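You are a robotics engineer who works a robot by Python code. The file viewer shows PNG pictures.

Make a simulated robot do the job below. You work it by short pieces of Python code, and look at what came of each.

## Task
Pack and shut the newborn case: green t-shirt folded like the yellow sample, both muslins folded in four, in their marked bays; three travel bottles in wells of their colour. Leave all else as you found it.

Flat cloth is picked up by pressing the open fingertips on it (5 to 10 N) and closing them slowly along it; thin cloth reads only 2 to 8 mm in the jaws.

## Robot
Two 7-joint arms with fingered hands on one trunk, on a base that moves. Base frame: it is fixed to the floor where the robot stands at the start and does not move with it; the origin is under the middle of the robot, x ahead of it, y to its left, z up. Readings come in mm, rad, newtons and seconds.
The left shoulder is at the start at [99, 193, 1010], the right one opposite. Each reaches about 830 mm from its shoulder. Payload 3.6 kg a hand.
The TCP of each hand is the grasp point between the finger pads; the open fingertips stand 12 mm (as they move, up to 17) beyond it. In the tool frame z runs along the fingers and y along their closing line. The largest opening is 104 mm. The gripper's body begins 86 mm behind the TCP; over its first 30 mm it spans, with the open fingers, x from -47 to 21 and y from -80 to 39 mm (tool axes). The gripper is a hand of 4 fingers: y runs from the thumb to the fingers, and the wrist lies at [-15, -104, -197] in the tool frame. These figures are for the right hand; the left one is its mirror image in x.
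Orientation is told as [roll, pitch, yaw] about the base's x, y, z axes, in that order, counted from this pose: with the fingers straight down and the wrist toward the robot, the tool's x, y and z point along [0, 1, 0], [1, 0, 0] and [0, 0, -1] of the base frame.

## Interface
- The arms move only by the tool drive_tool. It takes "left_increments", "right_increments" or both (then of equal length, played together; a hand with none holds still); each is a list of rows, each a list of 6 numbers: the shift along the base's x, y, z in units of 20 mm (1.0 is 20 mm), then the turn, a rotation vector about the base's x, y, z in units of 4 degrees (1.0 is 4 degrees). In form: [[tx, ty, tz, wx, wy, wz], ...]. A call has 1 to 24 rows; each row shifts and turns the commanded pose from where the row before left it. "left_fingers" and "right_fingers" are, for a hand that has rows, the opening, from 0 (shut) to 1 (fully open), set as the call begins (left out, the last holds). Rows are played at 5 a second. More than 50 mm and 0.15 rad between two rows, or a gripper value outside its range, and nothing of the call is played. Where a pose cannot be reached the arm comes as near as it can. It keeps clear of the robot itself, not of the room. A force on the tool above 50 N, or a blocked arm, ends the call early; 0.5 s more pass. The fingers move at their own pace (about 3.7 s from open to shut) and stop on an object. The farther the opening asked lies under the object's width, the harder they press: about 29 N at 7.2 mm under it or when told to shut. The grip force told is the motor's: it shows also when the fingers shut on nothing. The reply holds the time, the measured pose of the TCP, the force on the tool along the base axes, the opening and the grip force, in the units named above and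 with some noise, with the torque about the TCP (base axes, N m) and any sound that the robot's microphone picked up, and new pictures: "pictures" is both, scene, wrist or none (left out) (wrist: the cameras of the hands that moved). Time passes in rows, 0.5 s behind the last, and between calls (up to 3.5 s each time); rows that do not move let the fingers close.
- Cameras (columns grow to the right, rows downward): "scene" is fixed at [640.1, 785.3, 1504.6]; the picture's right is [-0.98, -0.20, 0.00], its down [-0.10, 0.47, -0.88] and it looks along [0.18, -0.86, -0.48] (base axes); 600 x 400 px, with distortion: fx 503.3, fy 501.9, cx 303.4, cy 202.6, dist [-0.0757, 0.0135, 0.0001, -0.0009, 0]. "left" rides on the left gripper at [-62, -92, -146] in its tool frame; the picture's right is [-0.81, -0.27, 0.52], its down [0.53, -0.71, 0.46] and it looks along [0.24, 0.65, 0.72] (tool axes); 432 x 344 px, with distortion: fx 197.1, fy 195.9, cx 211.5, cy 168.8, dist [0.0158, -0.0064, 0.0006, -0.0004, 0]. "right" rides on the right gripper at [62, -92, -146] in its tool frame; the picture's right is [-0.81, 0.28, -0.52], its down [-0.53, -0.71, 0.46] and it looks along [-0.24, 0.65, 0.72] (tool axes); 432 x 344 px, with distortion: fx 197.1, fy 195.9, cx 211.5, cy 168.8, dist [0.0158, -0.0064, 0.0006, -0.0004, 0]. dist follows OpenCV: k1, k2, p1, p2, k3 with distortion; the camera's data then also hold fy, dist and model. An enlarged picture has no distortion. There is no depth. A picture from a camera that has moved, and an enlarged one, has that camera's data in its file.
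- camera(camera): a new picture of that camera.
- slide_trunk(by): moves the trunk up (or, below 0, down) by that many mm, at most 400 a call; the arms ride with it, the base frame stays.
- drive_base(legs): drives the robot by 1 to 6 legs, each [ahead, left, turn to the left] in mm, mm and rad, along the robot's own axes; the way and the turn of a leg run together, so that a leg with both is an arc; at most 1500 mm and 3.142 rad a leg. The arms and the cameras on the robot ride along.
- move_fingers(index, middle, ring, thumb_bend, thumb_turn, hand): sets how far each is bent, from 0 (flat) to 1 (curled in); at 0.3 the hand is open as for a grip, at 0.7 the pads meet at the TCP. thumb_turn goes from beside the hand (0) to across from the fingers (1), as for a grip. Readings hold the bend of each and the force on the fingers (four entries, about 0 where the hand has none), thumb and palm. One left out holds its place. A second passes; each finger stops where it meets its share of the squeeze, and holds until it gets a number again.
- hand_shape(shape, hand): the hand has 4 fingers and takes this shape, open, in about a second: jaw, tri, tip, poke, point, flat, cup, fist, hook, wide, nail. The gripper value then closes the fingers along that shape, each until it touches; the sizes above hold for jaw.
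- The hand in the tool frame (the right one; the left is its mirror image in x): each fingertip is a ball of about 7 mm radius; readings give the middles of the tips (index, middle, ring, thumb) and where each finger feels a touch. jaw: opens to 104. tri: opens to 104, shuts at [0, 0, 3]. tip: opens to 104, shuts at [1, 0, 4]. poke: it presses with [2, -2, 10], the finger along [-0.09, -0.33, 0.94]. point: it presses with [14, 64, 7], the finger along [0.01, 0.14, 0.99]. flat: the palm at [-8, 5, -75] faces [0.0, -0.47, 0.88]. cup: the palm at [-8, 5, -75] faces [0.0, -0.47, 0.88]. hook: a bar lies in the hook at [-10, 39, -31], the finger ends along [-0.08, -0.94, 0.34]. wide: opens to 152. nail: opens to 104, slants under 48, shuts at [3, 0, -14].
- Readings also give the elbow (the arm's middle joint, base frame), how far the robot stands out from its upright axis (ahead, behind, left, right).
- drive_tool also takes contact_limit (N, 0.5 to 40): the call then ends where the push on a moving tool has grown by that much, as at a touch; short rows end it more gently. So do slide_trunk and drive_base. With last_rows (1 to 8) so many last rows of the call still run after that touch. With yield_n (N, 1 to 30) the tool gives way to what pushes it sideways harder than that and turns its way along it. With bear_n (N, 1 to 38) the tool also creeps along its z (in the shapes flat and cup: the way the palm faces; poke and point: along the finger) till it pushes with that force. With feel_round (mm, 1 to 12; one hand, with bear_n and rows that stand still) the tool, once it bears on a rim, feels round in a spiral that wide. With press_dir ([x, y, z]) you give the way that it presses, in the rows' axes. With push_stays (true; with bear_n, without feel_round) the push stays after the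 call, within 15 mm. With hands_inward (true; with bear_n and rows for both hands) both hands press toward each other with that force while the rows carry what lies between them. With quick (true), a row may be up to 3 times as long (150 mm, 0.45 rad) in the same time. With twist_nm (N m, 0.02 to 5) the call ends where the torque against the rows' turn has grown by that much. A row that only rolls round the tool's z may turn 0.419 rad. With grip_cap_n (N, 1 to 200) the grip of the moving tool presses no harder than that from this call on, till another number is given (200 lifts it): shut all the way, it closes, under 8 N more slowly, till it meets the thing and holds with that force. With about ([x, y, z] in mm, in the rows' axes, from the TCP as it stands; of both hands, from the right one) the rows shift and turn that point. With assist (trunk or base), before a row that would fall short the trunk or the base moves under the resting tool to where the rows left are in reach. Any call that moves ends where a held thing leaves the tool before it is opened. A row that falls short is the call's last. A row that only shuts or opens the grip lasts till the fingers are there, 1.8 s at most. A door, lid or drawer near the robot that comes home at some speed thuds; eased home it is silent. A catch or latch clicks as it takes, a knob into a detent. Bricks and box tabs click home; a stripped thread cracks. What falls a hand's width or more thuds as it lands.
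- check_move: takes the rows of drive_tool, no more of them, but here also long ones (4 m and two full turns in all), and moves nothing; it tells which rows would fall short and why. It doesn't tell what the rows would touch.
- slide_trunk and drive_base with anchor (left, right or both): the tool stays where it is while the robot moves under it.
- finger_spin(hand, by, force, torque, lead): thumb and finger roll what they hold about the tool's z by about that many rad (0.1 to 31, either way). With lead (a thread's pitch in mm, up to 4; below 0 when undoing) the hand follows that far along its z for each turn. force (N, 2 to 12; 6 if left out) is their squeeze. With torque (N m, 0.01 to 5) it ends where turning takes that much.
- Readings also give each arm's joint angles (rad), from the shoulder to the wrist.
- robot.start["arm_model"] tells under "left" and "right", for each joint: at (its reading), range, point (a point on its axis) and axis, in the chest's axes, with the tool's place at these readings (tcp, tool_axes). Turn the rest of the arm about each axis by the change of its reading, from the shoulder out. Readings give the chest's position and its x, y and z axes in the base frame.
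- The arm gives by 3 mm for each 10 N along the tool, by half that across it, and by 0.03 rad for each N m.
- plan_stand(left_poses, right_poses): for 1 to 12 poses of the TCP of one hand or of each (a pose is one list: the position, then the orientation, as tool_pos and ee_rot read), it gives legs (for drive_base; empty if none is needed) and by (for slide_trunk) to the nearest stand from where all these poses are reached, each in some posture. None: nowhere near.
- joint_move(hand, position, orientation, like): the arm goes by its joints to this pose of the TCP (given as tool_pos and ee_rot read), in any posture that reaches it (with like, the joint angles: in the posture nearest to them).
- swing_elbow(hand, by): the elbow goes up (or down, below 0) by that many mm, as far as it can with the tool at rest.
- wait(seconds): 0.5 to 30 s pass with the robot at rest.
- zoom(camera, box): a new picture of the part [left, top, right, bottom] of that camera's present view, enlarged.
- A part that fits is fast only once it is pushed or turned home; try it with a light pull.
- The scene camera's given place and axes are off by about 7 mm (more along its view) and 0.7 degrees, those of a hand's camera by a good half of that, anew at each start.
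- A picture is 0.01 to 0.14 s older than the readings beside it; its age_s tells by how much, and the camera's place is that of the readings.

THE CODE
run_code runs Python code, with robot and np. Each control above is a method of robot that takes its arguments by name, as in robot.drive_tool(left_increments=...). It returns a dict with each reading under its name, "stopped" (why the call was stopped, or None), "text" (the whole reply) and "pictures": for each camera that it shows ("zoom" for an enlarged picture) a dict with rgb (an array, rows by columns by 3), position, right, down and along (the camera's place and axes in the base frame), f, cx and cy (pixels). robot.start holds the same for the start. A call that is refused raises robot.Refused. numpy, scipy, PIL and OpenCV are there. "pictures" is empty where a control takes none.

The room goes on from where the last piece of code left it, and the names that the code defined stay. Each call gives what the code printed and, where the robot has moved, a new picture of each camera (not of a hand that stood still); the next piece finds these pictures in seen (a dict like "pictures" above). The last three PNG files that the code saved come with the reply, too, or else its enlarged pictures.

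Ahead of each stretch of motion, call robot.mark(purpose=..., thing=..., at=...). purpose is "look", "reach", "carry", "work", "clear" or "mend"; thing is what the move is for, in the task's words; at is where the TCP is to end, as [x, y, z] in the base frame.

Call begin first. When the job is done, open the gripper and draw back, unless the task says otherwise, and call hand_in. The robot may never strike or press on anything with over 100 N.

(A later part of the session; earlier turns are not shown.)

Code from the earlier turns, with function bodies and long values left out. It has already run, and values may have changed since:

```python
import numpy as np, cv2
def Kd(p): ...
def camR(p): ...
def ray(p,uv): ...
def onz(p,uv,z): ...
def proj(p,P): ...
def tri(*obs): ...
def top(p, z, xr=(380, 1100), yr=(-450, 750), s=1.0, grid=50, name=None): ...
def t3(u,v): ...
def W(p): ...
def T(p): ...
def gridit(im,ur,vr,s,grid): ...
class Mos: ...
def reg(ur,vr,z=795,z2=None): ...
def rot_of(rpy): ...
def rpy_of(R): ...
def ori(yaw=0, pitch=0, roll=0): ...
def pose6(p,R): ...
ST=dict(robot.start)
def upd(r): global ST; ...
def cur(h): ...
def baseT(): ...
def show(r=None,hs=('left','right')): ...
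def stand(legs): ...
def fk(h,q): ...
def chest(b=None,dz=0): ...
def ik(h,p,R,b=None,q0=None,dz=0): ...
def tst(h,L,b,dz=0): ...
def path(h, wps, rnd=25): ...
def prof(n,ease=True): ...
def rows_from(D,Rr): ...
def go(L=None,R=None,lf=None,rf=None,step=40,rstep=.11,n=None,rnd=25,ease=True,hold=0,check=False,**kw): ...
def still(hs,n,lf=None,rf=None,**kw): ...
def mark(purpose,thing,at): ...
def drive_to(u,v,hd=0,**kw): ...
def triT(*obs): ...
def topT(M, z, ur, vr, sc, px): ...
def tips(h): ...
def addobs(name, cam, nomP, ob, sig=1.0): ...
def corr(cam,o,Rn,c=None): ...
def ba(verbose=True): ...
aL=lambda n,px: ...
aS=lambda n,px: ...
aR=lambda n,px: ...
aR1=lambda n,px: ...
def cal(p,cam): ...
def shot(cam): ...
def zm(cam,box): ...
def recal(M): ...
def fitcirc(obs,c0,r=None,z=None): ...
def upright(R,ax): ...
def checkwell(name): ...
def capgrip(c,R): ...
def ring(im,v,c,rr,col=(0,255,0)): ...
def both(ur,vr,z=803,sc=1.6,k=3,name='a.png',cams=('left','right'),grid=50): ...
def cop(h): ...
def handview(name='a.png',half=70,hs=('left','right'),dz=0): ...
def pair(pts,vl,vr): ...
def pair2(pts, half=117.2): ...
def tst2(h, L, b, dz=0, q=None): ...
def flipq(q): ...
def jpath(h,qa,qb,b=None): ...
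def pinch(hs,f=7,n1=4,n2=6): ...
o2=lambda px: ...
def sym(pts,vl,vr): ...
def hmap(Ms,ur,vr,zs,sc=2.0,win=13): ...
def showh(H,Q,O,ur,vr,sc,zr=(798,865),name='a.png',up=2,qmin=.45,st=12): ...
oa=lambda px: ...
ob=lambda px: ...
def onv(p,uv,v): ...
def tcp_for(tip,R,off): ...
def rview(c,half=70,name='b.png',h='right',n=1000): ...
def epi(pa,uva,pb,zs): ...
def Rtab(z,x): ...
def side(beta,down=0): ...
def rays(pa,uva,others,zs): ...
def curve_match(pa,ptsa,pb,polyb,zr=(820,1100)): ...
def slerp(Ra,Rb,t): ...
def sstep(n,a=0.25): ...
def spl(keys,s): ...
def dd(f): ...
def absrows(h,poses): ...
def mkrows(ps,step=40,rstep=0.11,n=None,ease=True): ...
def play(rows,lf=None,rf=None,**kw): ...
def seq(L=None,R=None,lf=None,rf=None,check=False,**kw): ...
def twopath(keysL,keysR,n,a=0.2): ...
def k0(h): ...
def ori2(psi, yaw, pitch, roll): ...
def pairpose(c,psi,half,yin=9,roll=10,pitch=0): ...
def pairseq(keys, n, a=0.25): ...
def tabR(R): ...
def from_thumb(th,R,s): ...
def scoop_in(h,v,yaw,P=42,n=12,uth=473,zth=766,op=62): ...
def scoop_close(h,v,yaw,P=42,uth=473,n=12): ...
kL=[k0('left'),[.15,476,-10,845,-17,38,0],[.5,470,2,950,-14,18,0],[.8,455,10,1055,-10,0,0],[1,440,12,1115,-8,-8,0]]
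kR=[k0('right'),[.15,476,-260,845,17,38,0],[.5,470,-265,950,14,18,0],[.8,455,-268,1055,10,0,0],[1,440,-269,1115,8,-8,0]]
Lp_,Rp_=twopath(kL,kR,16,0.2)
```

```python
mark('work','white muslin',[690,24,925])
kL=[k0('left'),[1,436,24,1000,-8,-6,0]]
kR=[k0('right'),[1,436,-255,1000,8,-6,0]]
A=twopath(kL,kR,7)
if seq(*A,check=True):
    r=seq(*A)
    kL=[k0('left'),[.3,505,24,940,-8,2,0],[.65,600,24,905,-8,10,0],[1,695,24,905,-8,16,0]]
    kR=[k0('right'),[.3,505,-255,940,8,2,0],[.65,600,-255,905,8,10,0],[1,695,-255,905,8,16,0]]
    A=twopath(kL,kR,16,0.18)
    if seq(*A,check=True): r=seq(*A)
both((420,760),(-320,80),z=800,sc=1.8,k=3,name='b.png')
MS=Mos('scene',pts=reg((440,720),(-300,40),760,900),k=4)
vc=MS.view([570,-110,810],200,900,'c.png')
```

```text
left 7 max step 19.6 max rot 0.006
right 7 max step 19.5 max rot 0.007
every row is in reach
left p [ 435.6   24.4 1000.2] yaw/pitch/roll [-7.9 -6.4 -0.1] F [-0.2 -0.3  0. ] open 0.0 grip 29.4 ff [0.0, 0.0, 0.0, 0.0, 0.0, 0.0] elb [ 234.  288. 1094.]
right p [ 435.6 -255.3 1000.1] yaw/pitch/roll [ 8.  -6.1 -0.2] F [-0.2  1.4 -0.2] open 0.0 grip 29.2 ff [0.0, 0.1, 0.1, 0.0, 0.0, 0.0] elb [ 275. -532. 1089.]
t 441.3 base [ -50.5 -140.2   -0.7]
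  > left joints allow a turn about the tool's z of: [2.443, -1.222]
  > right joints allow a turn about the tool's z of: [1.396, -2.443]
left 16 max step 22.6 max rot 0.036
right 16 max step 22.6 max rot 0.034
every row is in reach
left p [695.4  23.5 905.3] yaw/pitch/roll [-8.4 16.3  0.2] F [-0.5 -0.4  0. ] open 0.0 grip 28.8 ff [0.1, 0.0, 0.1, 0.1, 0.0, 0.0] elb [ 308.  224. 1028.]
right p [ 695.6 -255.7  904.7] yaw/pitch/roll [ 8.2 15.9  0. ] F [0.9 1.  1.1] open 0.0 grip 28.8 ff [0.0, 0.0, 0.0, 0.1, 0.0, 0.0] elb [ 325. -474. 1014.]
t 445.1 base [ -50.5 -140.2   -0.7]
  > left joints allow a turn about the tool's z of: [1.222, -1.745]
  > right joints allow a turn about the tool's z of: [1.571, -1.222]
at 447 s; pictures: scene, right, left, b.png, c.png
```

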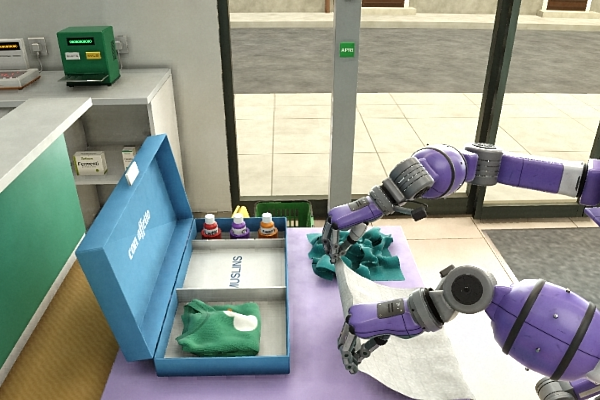

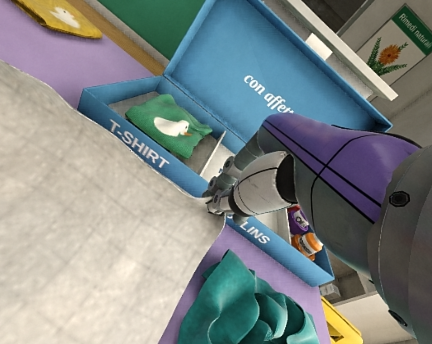

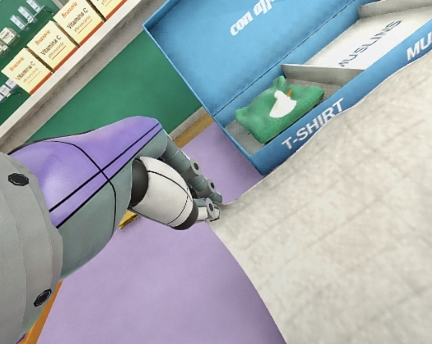

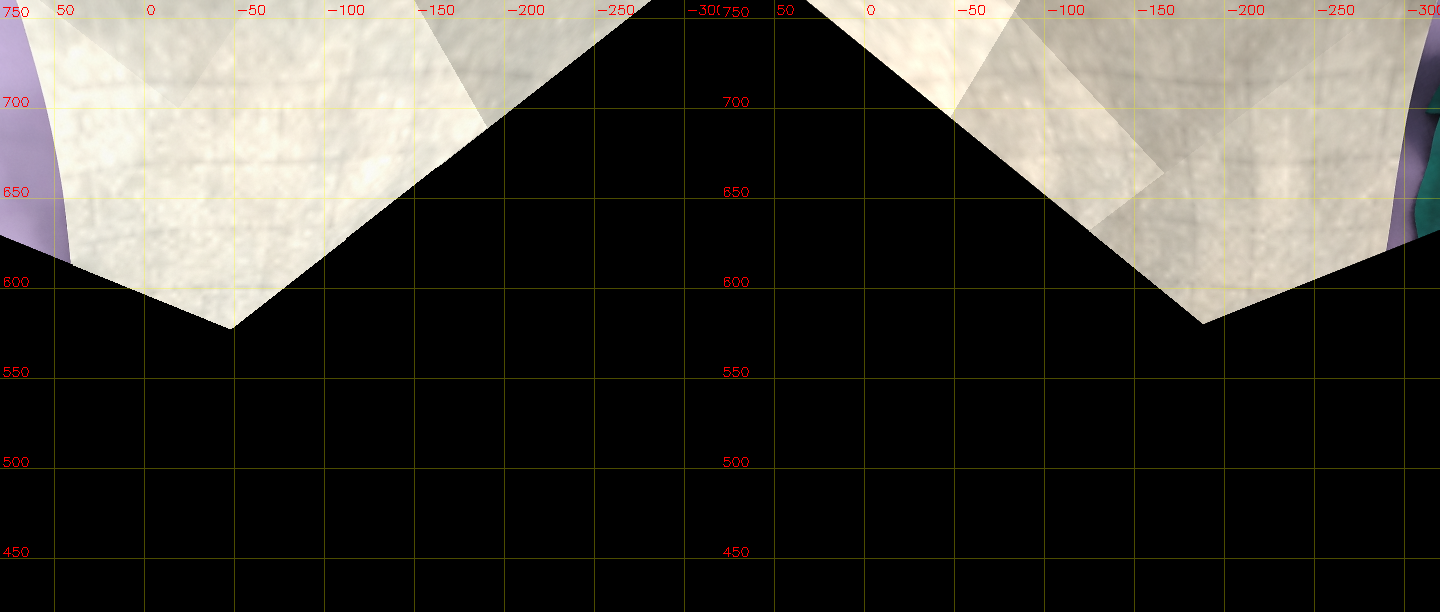

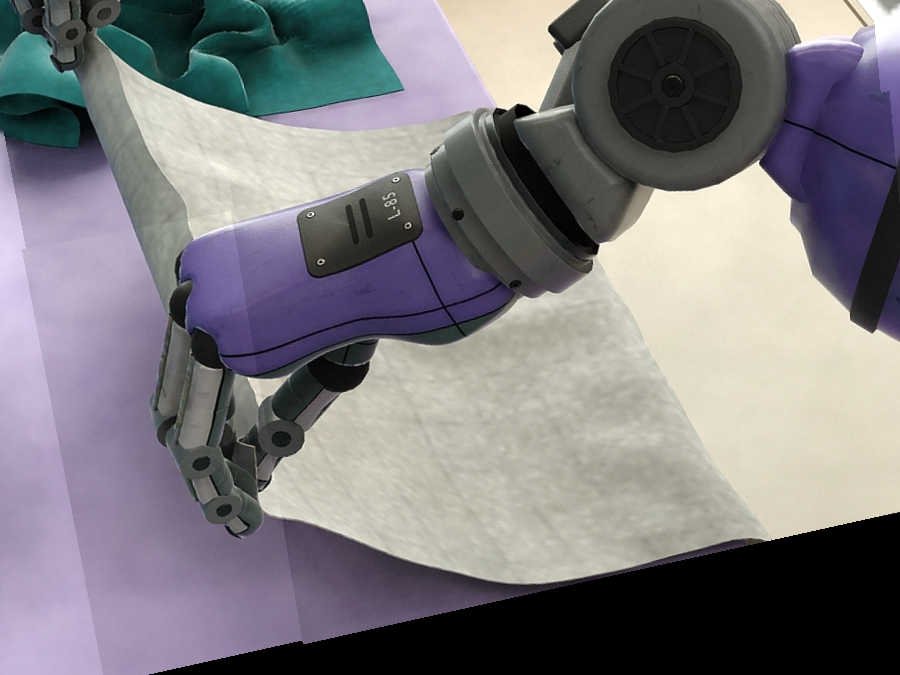

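```python
def on_v(p,q,v):
    o=T(np.array(p['position'],float)); d=T(np.array(p['along'])+np.array(p['right'])*(q[0]-p['cx'])/p['f']+np.array(p['down'])*(q[1]-p['cy'])/p['f'])
    return o+d*(v-o[1])/d[1]
def on_z(p,q,z): return T(onz(p,q,z))
print(on_z(vc,(700,550),800.5),on_z(vc,(660,562),800.5),on_z(vc,(740,540),800.5),on_z(vc,(490,111),800.5),on_z(vc,(440,122),800.5))
P=np.array([on_v(vc,q,34) for q in [(268,515),(300,520),(330,530),(375,548),(420,565),(470,577),(520,583),(560,583),(600,578),(660,562),(700,550),(745,539),(768,541)]])
print(P.round(1), np.cumsum(np.linalg.norm(np.diff(P,axis=0),axis=1)).round(0))
```

```text
[510.94251719  34.89416771 800.5       ] [528.98005633  35.7301461  800.5       ] [493.17176762  35.06925463 800.5       ] [ 493.42853589 -273.4199617   800.5       ] [ 520.22116672 -272.83712069  800.5       ]
[[689.4  34.  881.7]
 [677.4  34.  874.9]
 [666.2  34.  865.5]
 [648.9  34.  849.4]
 [631.   34.  833.4]
 [610.4  34.  818.9]
 [589.2  34.  807.7]
 [571.9  34.  801.4]
 [554.4  34.  798.1]
 [528.1  34.  798.4]
 [510.5  34.  799.4]
 [490.3  34.  799. ]
 [479.4  34.  794. ]] [ 14.  28.  52.  76. 101. 125. 144. 161. 188. 205. 226. 238.]
at 447 s; pictures: none, as the robot has not moved
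```

```python
mark('work','white muslin',[482,20,816])
kL=[k0('left'),[1,709,23,905,-8,16,0]]; kR=[k0('right'),[1,709,-255,905,8,16,0]]
r=seq(*twopath(kL,kR,2))
keys=[(.17,668,927,17),(.34,618,936,19),(.6,550,906,24),(.78,514,867,29),(.9,494,837,32),(1,483,818,35)]
kL=[k0('left')]+[[s_,u,20.5,z,-8-7*s_,pt,0] for s_,u,z,pt in keys]
kR=[k0('right')]+[[s_,u,-257,z,8+7*s_,pt,0] for s_,u,z,pt in keys]
A=twopath(kL,kR,22,0.2)
if seq(*A,check=True):
    r=seq(*A)
    MS=Mos('scene',pts=reg((440,660),(-300,40),760,860),k=4)
    vc=MS.view([550,-110,810],180,900,'c.png')
    handview('a.png',70)
    both((420,680),(-320,80),z=802,sc=1.8,k=3,name='b.png')
```

```text
left p [708.4  23.2 904.9] yaw/pitch/roll [-7.9 16.2  0.2] F [-0.5  0.1 -0.2] open 0.0 grip 28.6 ff [0.1, 0.0, 0.1, 0.0, 0.1, 0.1] elb [ 315.  214. 1028.]
right p [ 708.4 -254.7  905. ] yaw/pitch/roll [ 7.7 16.3 -0.1] F [1.  0.8 1. ] open 0.0 grip 28.5 ff [0.0, 0.0, 0.0, 0.0, 0.0, 0.0] elb [ 330. -463. 1013.]
t 447.4 base [ -50.5 -140.2   -0.7]
  > left joints allow a turn about the tool's z of: [1.047, -1.571]
  > right joints allow a turn about the tool's z of: [1.396, -1.047]
left 22 max step 17.0 max rot 0.029
right 22 max step 17.0 max rot 0.029
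every row is in reach
left p [482.6  20.2 818.6] yaw/pitch/roll [-14.9  34.7  -0.1] F [-2.1 -2.2  1.6] open 0.0 grip 28.9 ff [0.1, 0.0, 0.0, 0.1, 0.1, 0.0] elb [163. 338. 970.]
right p [ 482.4 -256.3  820. ] yaw/pitch/roll [15.  35.3  0.6] F [1.9 2.5 6.1] open 0.0 grip 28.8 ff [0.0, 0.0, 0.0, 0.0, 0.0, 0.0] elb [ 202. -597.  940.]
t 452.5 base [ -50.5 -140.2   -0.7]
  > left joints allow a turn about the tool's z of: [0.698, -1.222]
  > right joints allow a turn about the tool's z of: [1.047, -1.047]
at 454 s; pictures: scene, right, left, c.png, a.png, b.png
```

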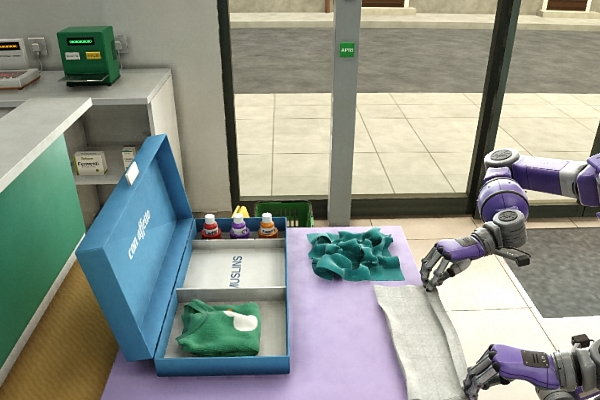

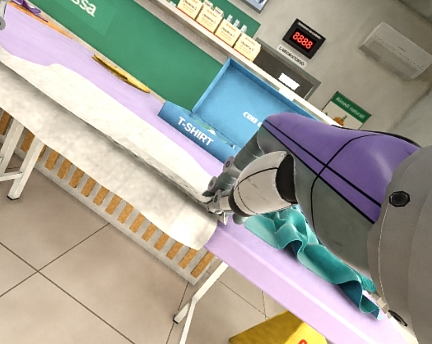

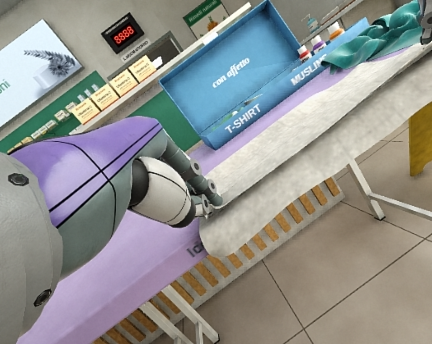

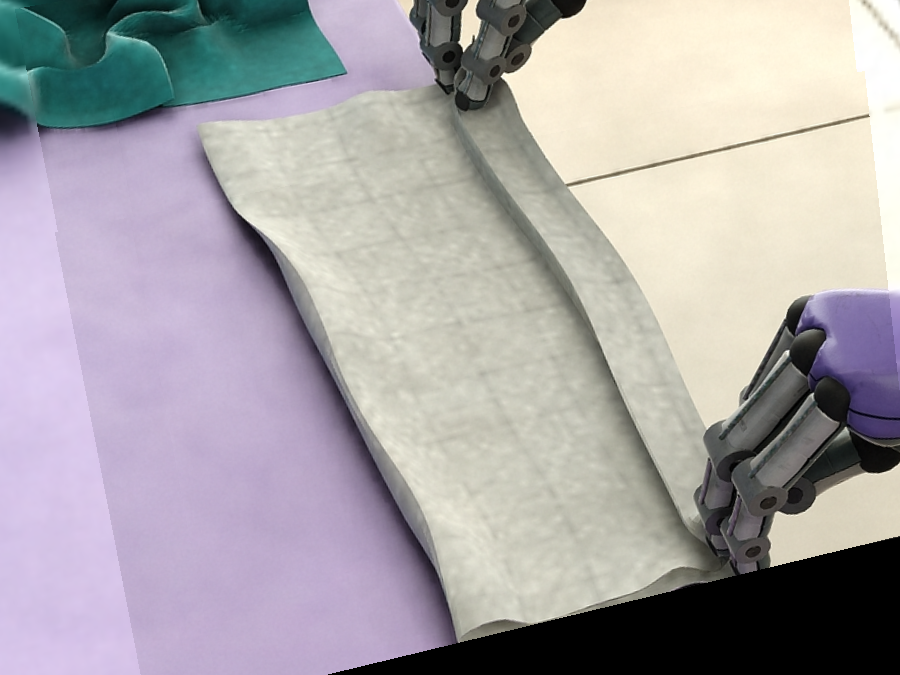

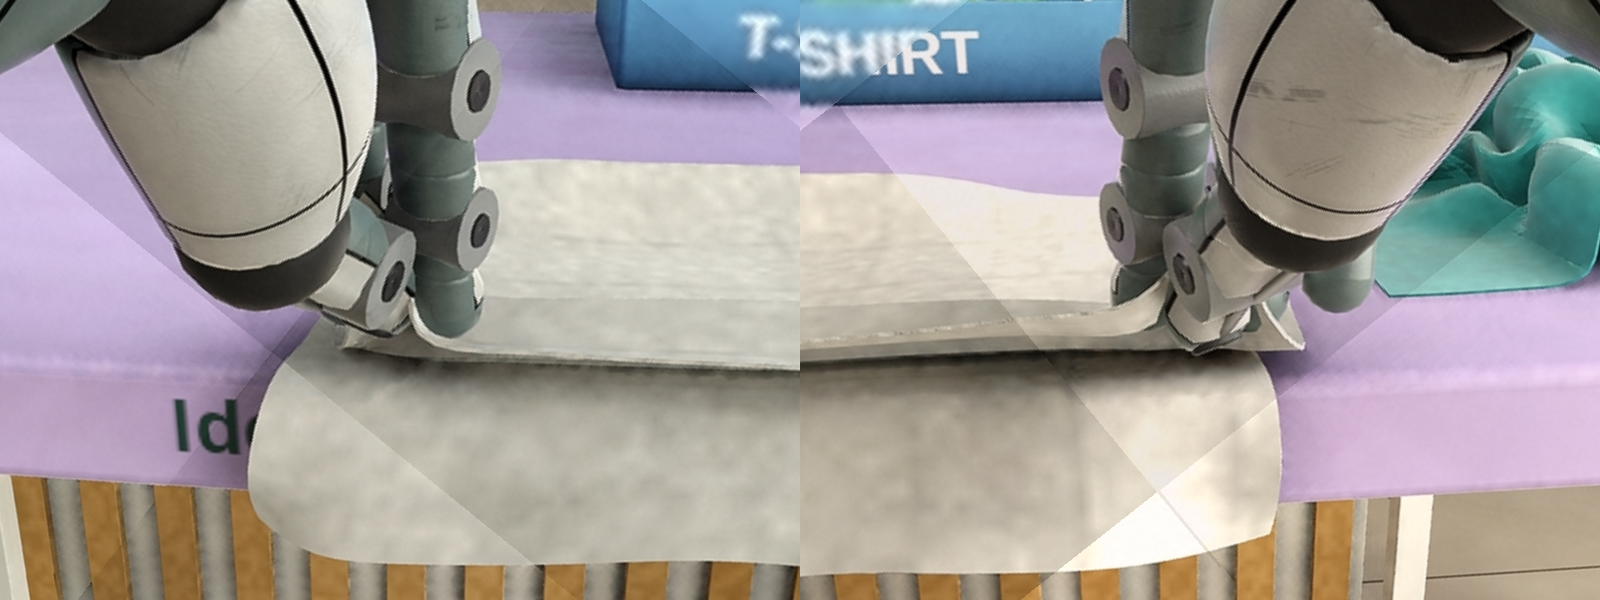

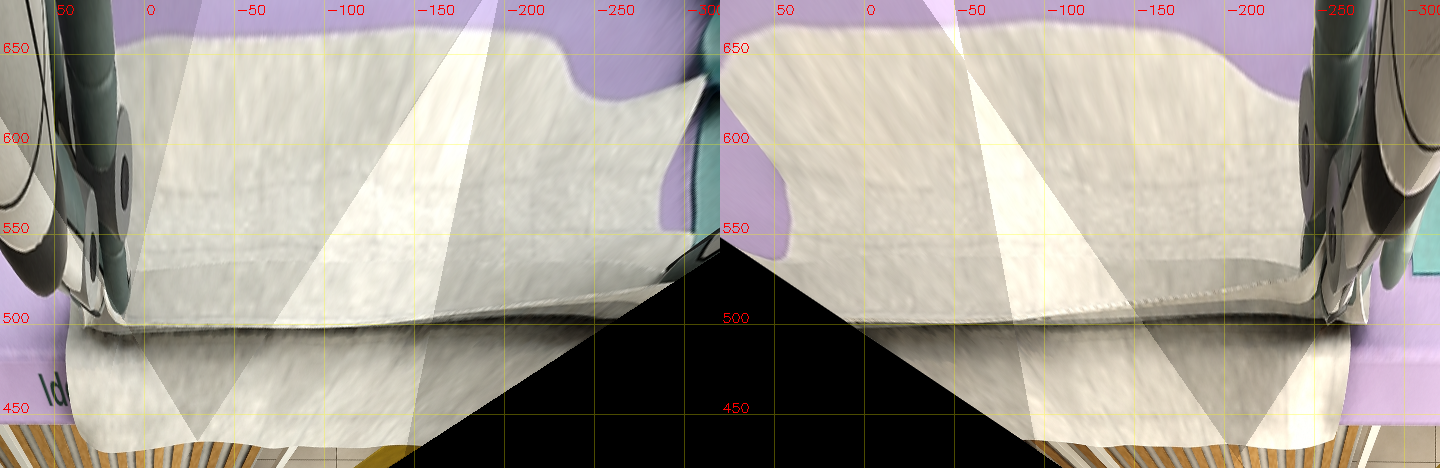

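```python
for q in [(199,126),(235,207),(290,290),(360,420),(425,550),(459,640)]: print('fold',on_z(vc,q,804).round(1))
MLl=Mos('left',pts=reg((440,500),(-280,50),750,830),k=4)
MRr=Mos('right',pts=reg((440,500),(-280,50),750,830),k=4)
va=MLl.view([470,-110,790],130,1000,'a.png'); vb=MRr.view([470,-110,790],130,1000,'b.png')
```

```text
fold [ 604.3 -285.3  804. ]
fold [ 605.5 -225.6  804. ]
fold [ 599.6 -166.1  804. ]
fold [597.1 -83.4 804. ]
fold [596.6  -9.7 804. ]
fold [599.9  35.8 804. ]
at 454 s; pictures: a.png, b.png
```

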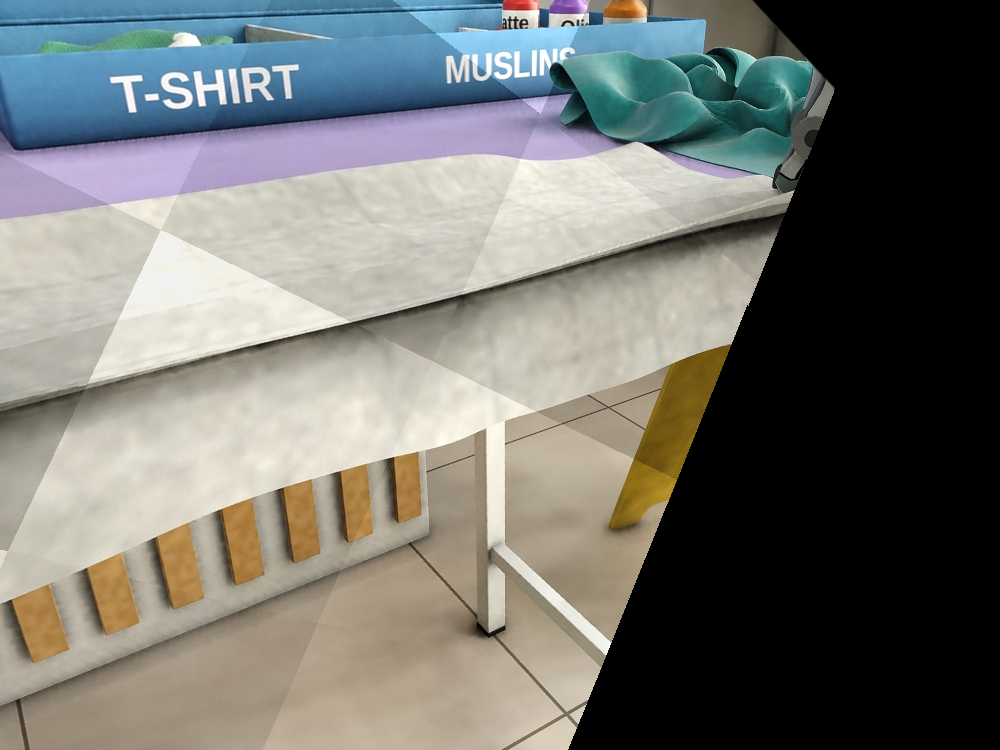

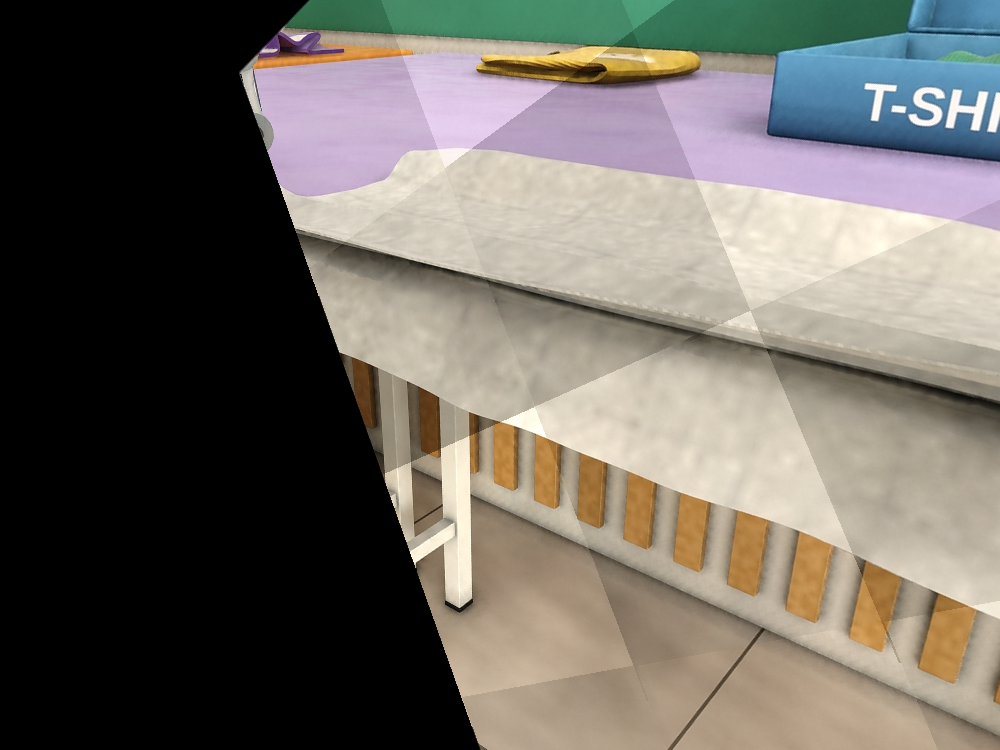

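```python
kL=[k0('left'),[.4,479,20,821,-15,36,0],[1,471,20,818,-15,40,0]]
kR=[k0('right'),[.4,479,-256,822,15,36,0],[1,471,-256,818,15,40,0]]
A=twopath(kL,kR,4)
if seq(*A,check=True):
    r=seq(*A)
    mark('clear','white muslin',[440,20,850])
    keys=[(.35,471,819,40),(.65,452,828,36),(1,440,850,25)]
    kL=[k0('left')]+[[s_,u,20,z,-15,pt,0] for s_,u,z,pt in keys]
    kR=[k0('right')]+[[s_,u,-256,z,15,pt,0] for s_,u,z,pt in keys]
    A=twopath(kL,kR,9,0.1)
    if seq(*A,check=True): r=seq(*A,lf=26,rf=26)
    MS=Mos('scene',pts=reg((440,660),(-300,40),760,860),k=4)
    vc=MS.view([550,-110,810],180,900,'c.png')
    handview('a.png',90)
    both((420,680),(-320,80),z=802,sc=1.8,k=3,name='b.png')
```

```text
left 4 max step 4.1 max rot 0.033
right 4 max step 4.2 max rot 0.033
every row is in reach
left p [471.1  20.  817.5] yaw/pitch/roll [-15.1  40.2   0.1] F [-0.6 -1.6  0.3] open 0.0 grip 29.0 ff [0.0, 0.1, 0.0, 0.1, 0.0, 0.1] elb [151. 342. 963.]
right p [ 471.5 -255.9  816.2] yaw/pitch/roll [15.3 39.5 -0.5] F [2.4 2.6 2.5] open 0.0 grip 29.1 ff [0.1, 0.1, 0.0, 0.0, 0.0, 0.0] elb [ 192. -599.  928.]
t 455.7 base [ -50.5 -140.2   -0.7]
  > left joints allow a turn about the tool's z of: [0.698, -1.222]
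  > right joints allow a turn about the tool's z of: [1.047, -1.222]
left 9 max step 10.5 max rot 0.073
right 9 max step 10.4 max rot 0.073
left hand would fall short: row 5, 6, 7, 8 (row 5: joint 4 at its end (1 is at the shoulder); short by 3.0 mm and 0.0 rad; the last pose is in reach with the trunk moved by 50.0 mm; with assist the robot looks for a place from which the rows are in reach)
at 456 s; pictures: scene, right, left, c.png, a.png, b.png
```

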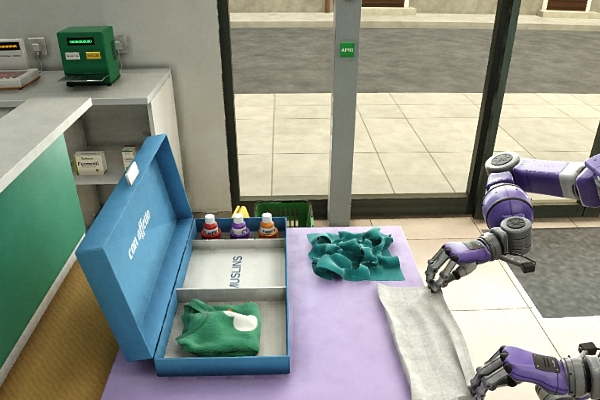

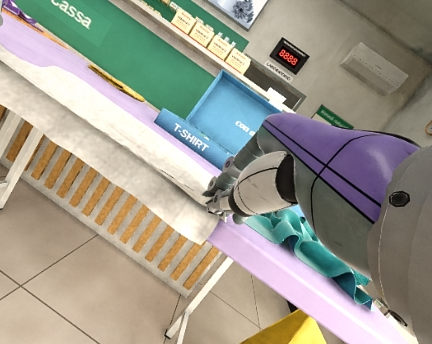

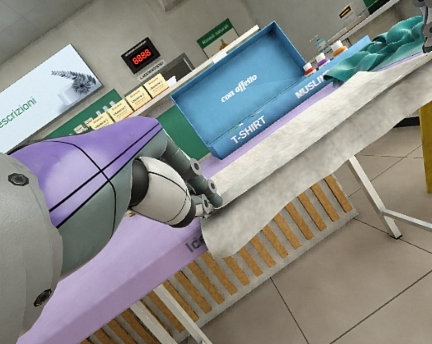

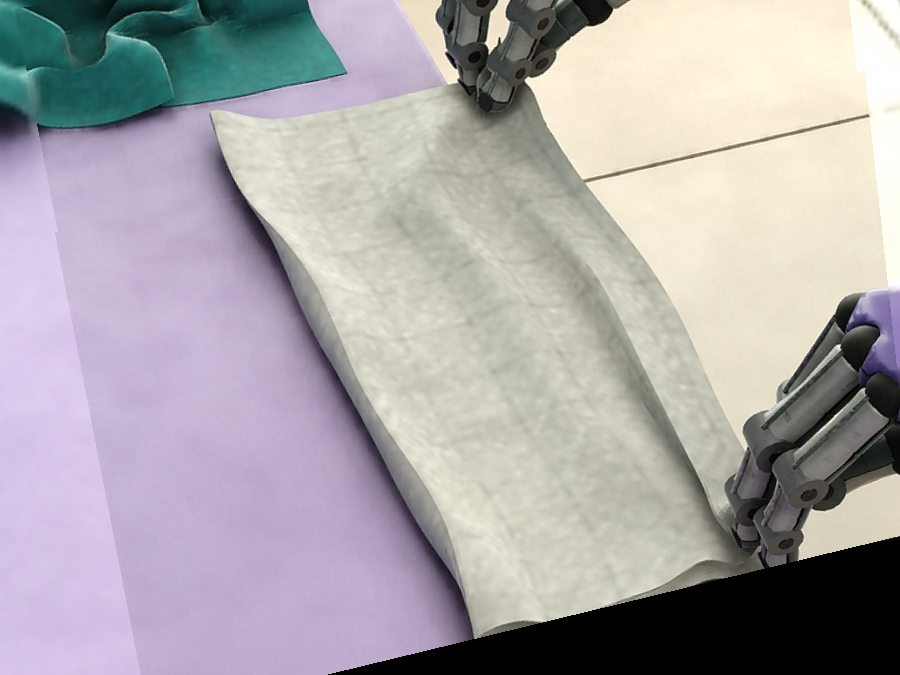

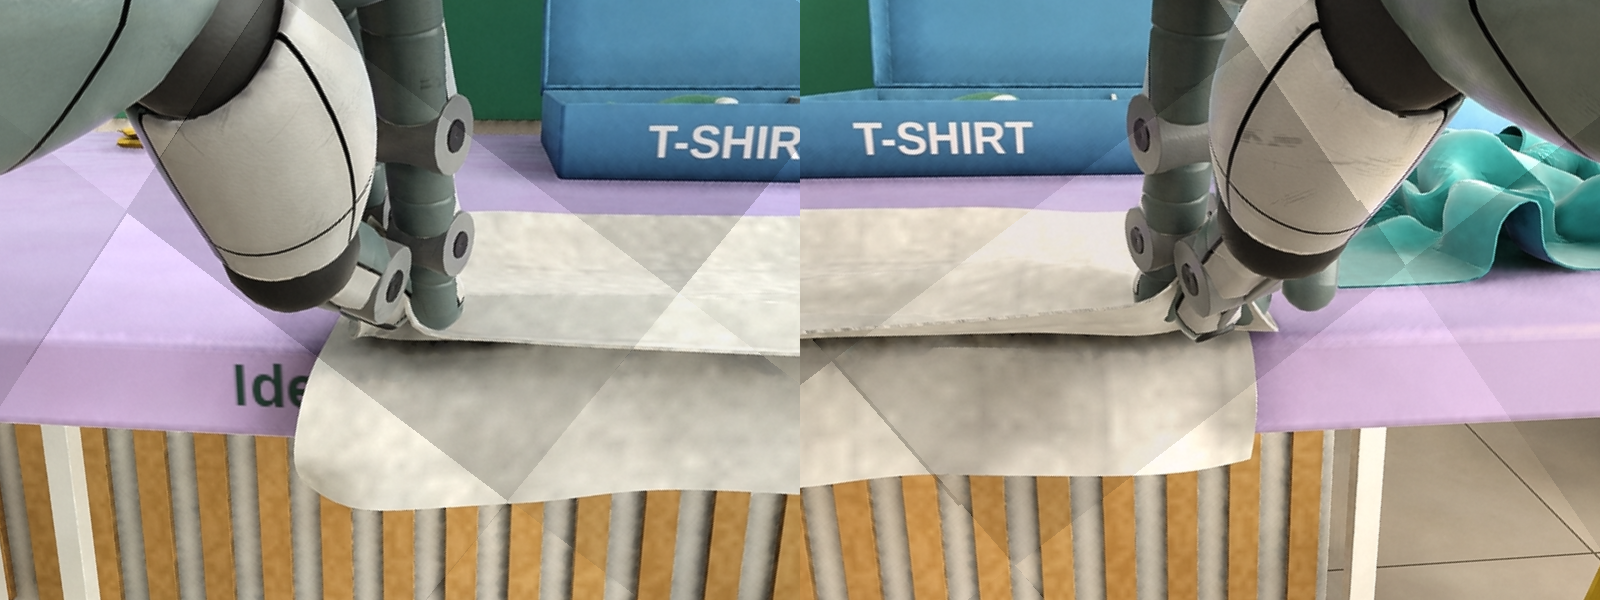

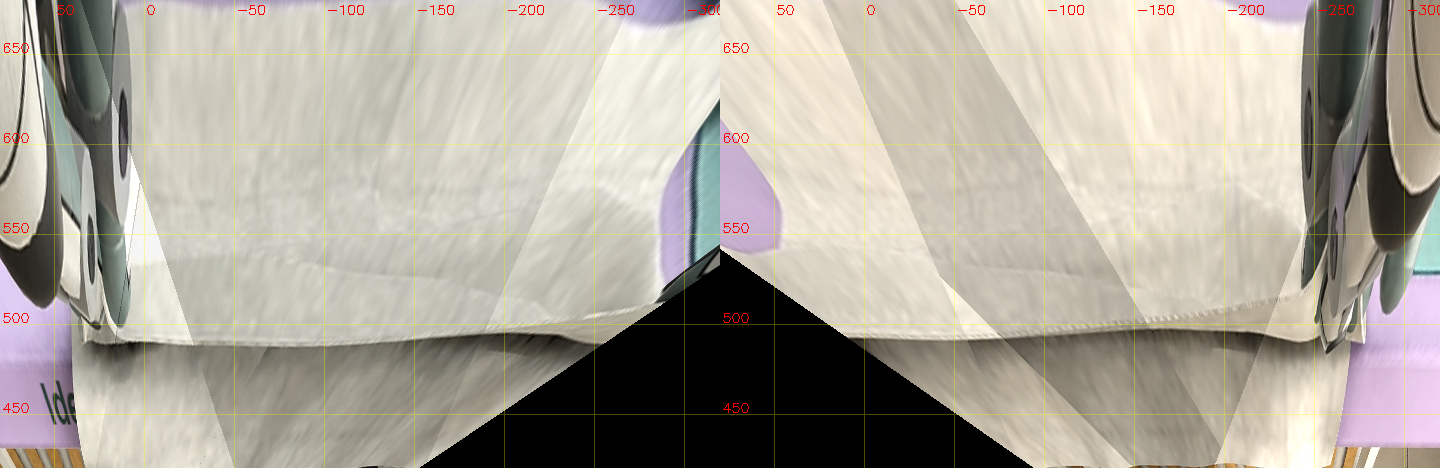

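```python
mark('reach','white muslin',[572,-119,815])
kR=[k0('right'),[.17,470,-256,819,15,39,0],[.3,456,-256,830,16,32,0],[.45,458,-250,862,25,20,0],[.68,520,-190,885,60,5,0],[.87,568,-123,858,88,-2,0],[1,571,-119,834,90,-2,0]]
Rp_=[(k[:3],ori(*k[3:])) for k in spl(kR,sstep(24,0.1))]
if seq(None,Rp_,check=True):
    r=seq(None,Rp_,rf=44)
    MS=Mos('scene',pts=reg((440,660),(-300,40),760,860),k=4)
    vc=MS.view([550,-110,810],180,900,'c.png')
    both((420,680),(-320,80),z=803,sc=1.8,k=3,name='b.png',cams=('right','scene'))
    MLl=Mos('left',pts=reg((440,500),(-280,50),750,830),k=4)
    va=MLl.view([470,-110,790],130,1000,'a.png')
```

```text
right 24 max step 25.9 max rot 0.152
every row is in reach
Traceback (most recent call last):
  File "code173", line 5, in <module>
    r=seq(None,Rp_,rf=44)
  File "code128", line 39, in seq
    r=play(rows,lf,rf,**kw); show(r,tuple(rows)); return r
  File "code128", line 28, in play
    r=robot.drive_tool(**a,**kw); upd(r)
Refused: row 18 steps farther than a row can; nothing moved
at 456 s; pictures: scene
```

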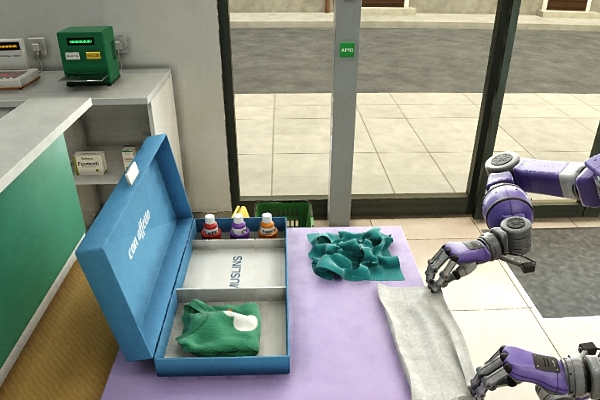

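```python
kR=[k0('right'),[.15,470,-256,819,15,39,0],[.28,456,-256,830,18,32,0],[.43,458,-250,862,32,20,0],[.67,520,-190,885,62,5,0],[.88,568,-123,858,87,-2,0],[1,571,-119,834,90,-2,0]]
Rp_=[(k[:3],ori(*k[3:])) for k in spl(kR,sstep(24,0.08))]
if seq(None,Rp_,check=True):
    r=seq(None,Rp_,rf=44)
    MS=Mos('scene',pts=reg((440,660),(-300,40),760,860),k=4)
    vc=MS.view([550,-110,810],180,900,'c.png')
    both((420,680),(-320,80),z=803,sc=1.8,k=3,name='b.png',cams=('right','scene'))
    MLl=Mos('left',pts=reg((440,500),(-280,50),750,830),k=4)
    va=MLl.view([470,-110,790],130,1000,'a.png')
```

```text
right 24 max step 22.9 max rot 0.118
every row is in reach
right p [ 570.7 -119.8  833.1] yaw/pitch/roll [90.  -1.9  0.2] F [0.  0.5 0.3] open 44.5 grip 0.1 ff [0.0, 0.1, 0.0, 0.1, 0.0, 0.0] elb [ 353. -387. 1008.]
t 461.3 base [ -50.5 -140.2   -0.7]
  > right joints allow a turn about the tool's z of: [2.967, -0.349]
at 461 s; pictures: scene, right, c.png, b.png, a.png
```

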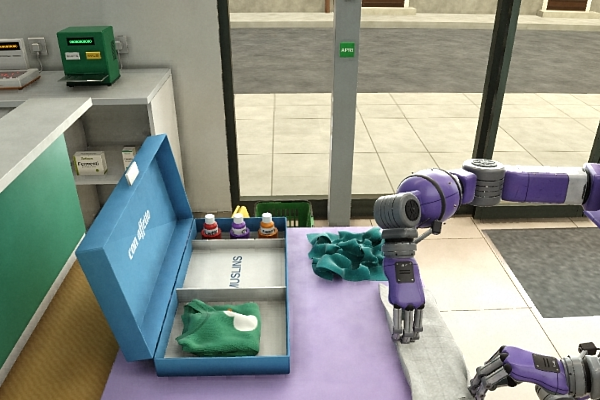

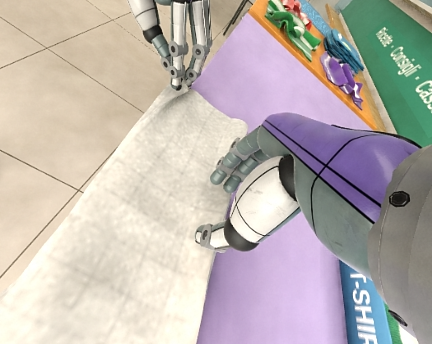

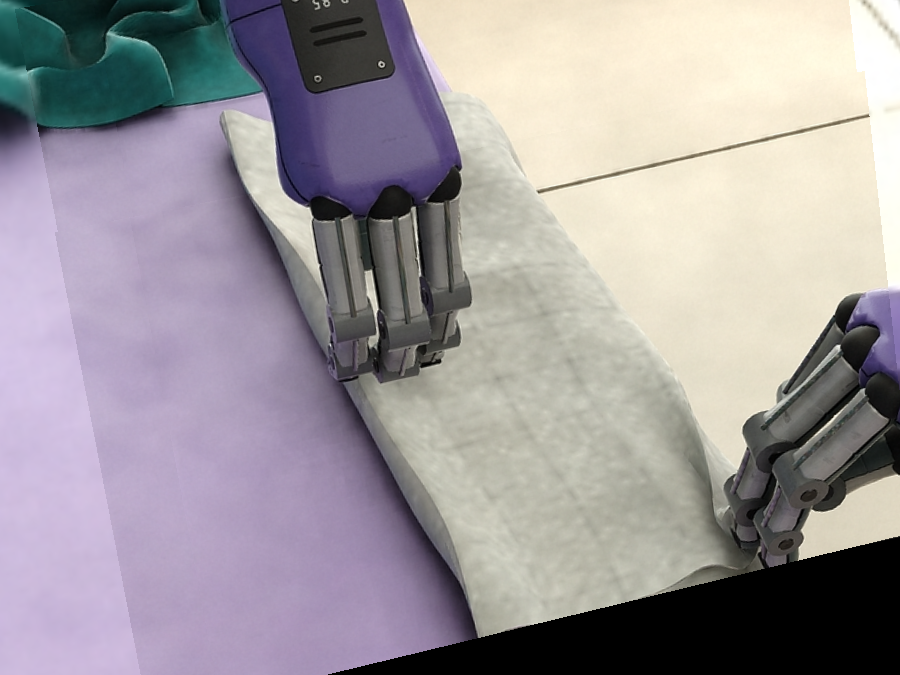

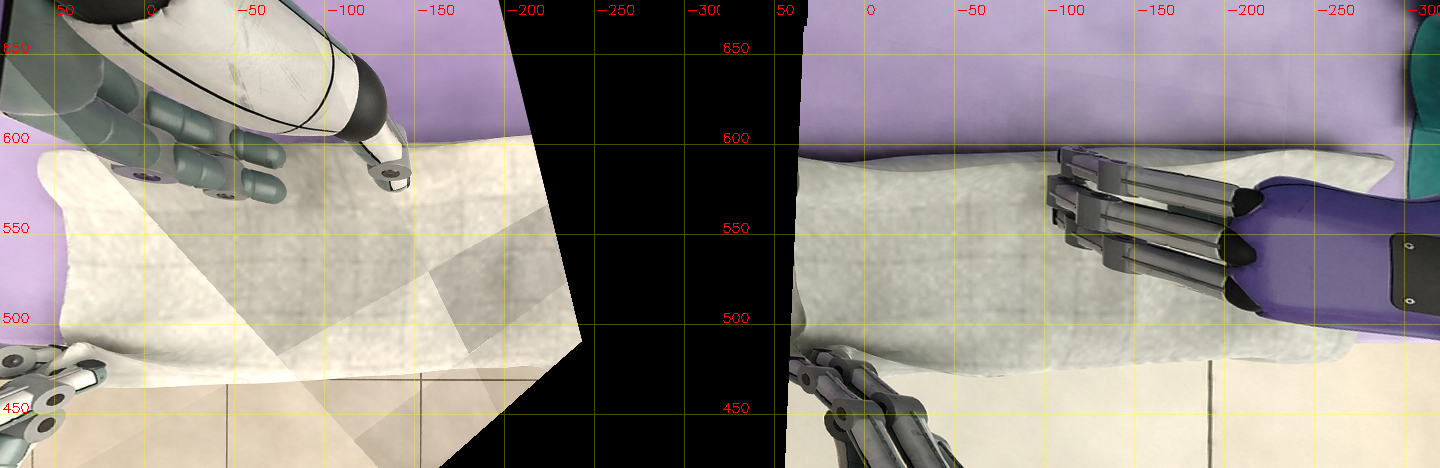

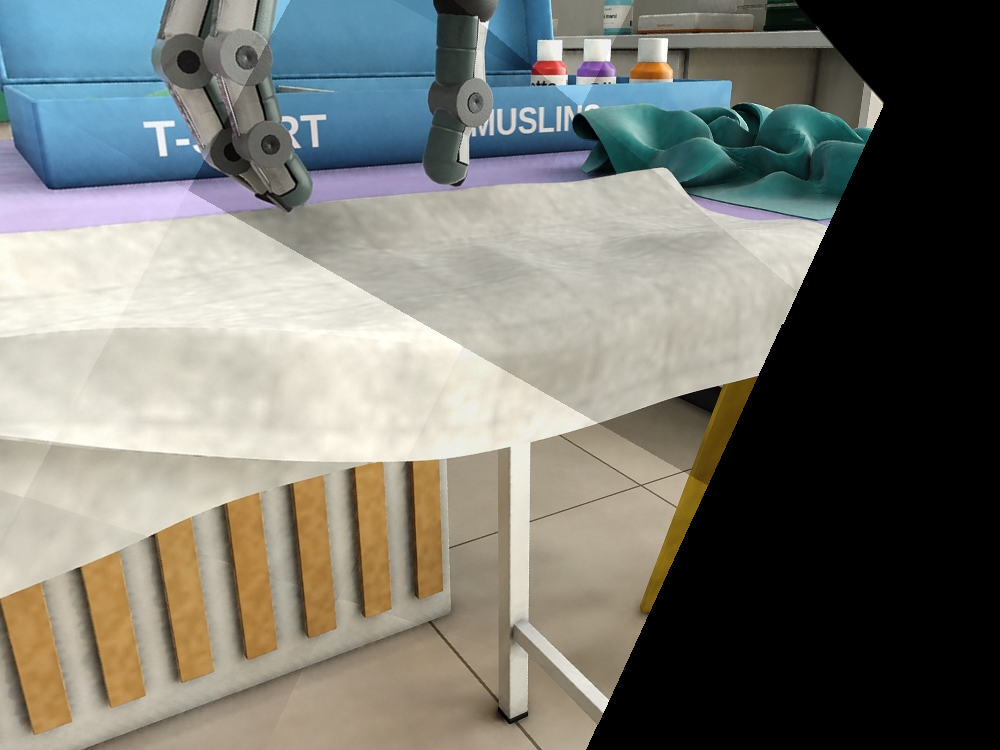

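```python
def on_u(p,q,u):
    o=T(np.array(p['position'],float)); d=T(np.array(p['along'])+np.array(p['right'])*(q[0]-p['cx'])/p['f']+np.array(p['down'])*(q[1]-p['cy'])/p['f'])
    return o+d*(u-o[0])/d[0]
print(T(np.array(va['position'])))
for q in [(100,550),(250,497),(400,461),(480,453),(600,425),(750,378)]:
    print(q,[on_u(va,q,u).round(0) for u in (468,476,484)])
MRr=Mos('right',pts=reg((440,500),(-200,0),770,810),k=4)
vb=MRr.view([475,-110,790],60,800,'a.png')
```

```text
[ 2.93860708e+02 -2.50438198e-02  8.68815072e+02]
(100, 550) [array([468., -11., 772.]), array([476., -11., 767.]), array([484., -12., 763.])]
(250, 497) [array([468., -42., 775.]), array([476., -44., 771.]), array([484., -46., 766.])]
(400, 461) [array([468., -80., 774.]), array([476., -83., 770.]), array([484., -87., 765.])]
(480, 453) [array([ 468., -103.,  770.]), array([ 476., -107.,  766.]), array([ 484., -112.,  761.])]
(600, 425) [array([ 468., -142.,  769.]), array([ 476., -149.,  764.]), array([ 484., -156.,  760.])]
(750, 378) [array([ 468., -203.,  771.]), array([ 476., -212.,  766.]), array([ 484., -222.,  762.])]
at 461 s; pictures: a.png
```

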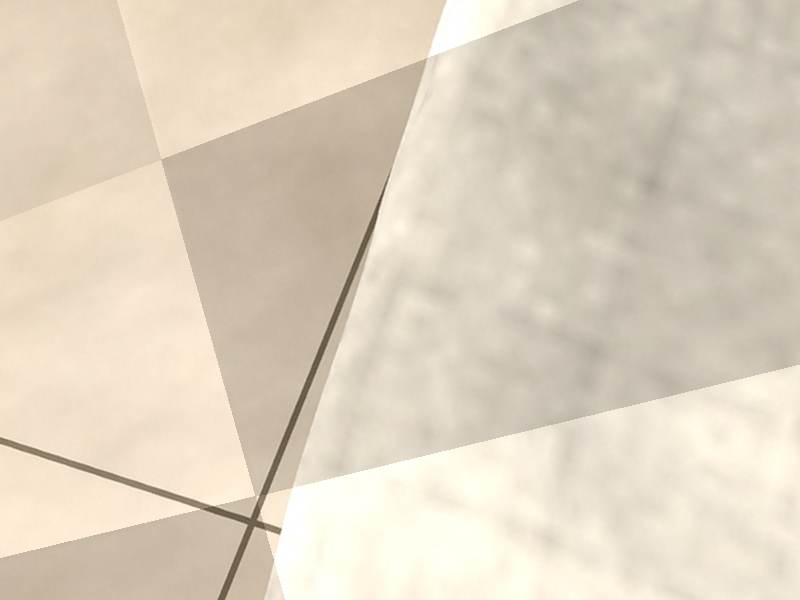

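```python
kL=[k0('left'),[.25,471,20,818.5,-15,39,0],[.5,461,20,828,-16,30,0],[.75,452,10,845,-17,22,0],[1,447,-20,850,-17,18,0]]
kR=[k0('right'),[.4,569,-119,819,90,-2.5,0],[1,569,-119,817,90,-2.5,0]]
A=twopath(kL,kR,11,0.1)
if seq(*A,check=True):
    r=seq(*A,lf=40)
    r=pinch(('right',),f=8)
    MS=Mos('scene',pts=reg((440,660),(-300,40),760,860),k=4)
    vc=MS.view([550,-110,810],180,900,'c.png')
    both((420,680),(-320,80),z=803,sc=1.8,k=3,name='b.png')
```

```text
left 11 max step 13.4 max rot 0.077
right 11 max step 4.6 max rot 0.004
every row is in reach
left p [446.8 -19.2 850.3] yaw/pitch/roll [-16.9  18.2  -0.3] F [-0.5  0.4  0.1] open 41.0 grip 0.0 ff [0.1, 0.0, 0.1, 0.0, 0.1, 0.0] elb [ 209.  318. 1001.]
right p [ 569.6 -118.8  817.7] yaw/pitch/roll [89.9 -2.4 -0.3] F [0.4 0.5 0.5] open 44.1 grip 0.0 ff [0.0, 0.0, 0.1, 0.0, 0.0, 0.1] elb [ 353. -389. 1000.]
t 464.0 base [ -50.5 -140.2   -0.7]
  > left joints allow a turn about the tool's z of: [4.189, -1.571]
  > right joints allow a turn about the tool's z of: [2.967, -0.349]
right p [ 569.2 -118.3  814. ] yaw/pitch/roll [90.  -1.9 -0.4] F [-1.3  0.   7.3] open 44.1 grip 0.0 ff [0.0, 0.1, 0.0, 0.1, 0.0, 0.0] elb [ 353. -390.  996.]
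t 465.3 base [ -50.5 -140.2   -0.7]
  > right joints allow a turn about the tool's z of: [2.967, -0.349]
cop [array([-0.2, 15. ])]
right p [ 570.2 -118.6  814. ] yaw/pitch/roll [89.9 -2.1 -0.4] F [0.8 0.2 7.1] open 0.0 grip 28.5 ff [0.0, 0.0, 0.1, 0.0, 0.0, 0.1] elb [ 353. -389.  996.]
t 469.1 base [ -50.5 -140.2   -0.7]
  > right joints allow a turn about the tool's z of: [2.967, -0.349]
cop [array([5.4, 1.1])]
at 474 s; pictures: scene, right, left, c.png, b.png
```

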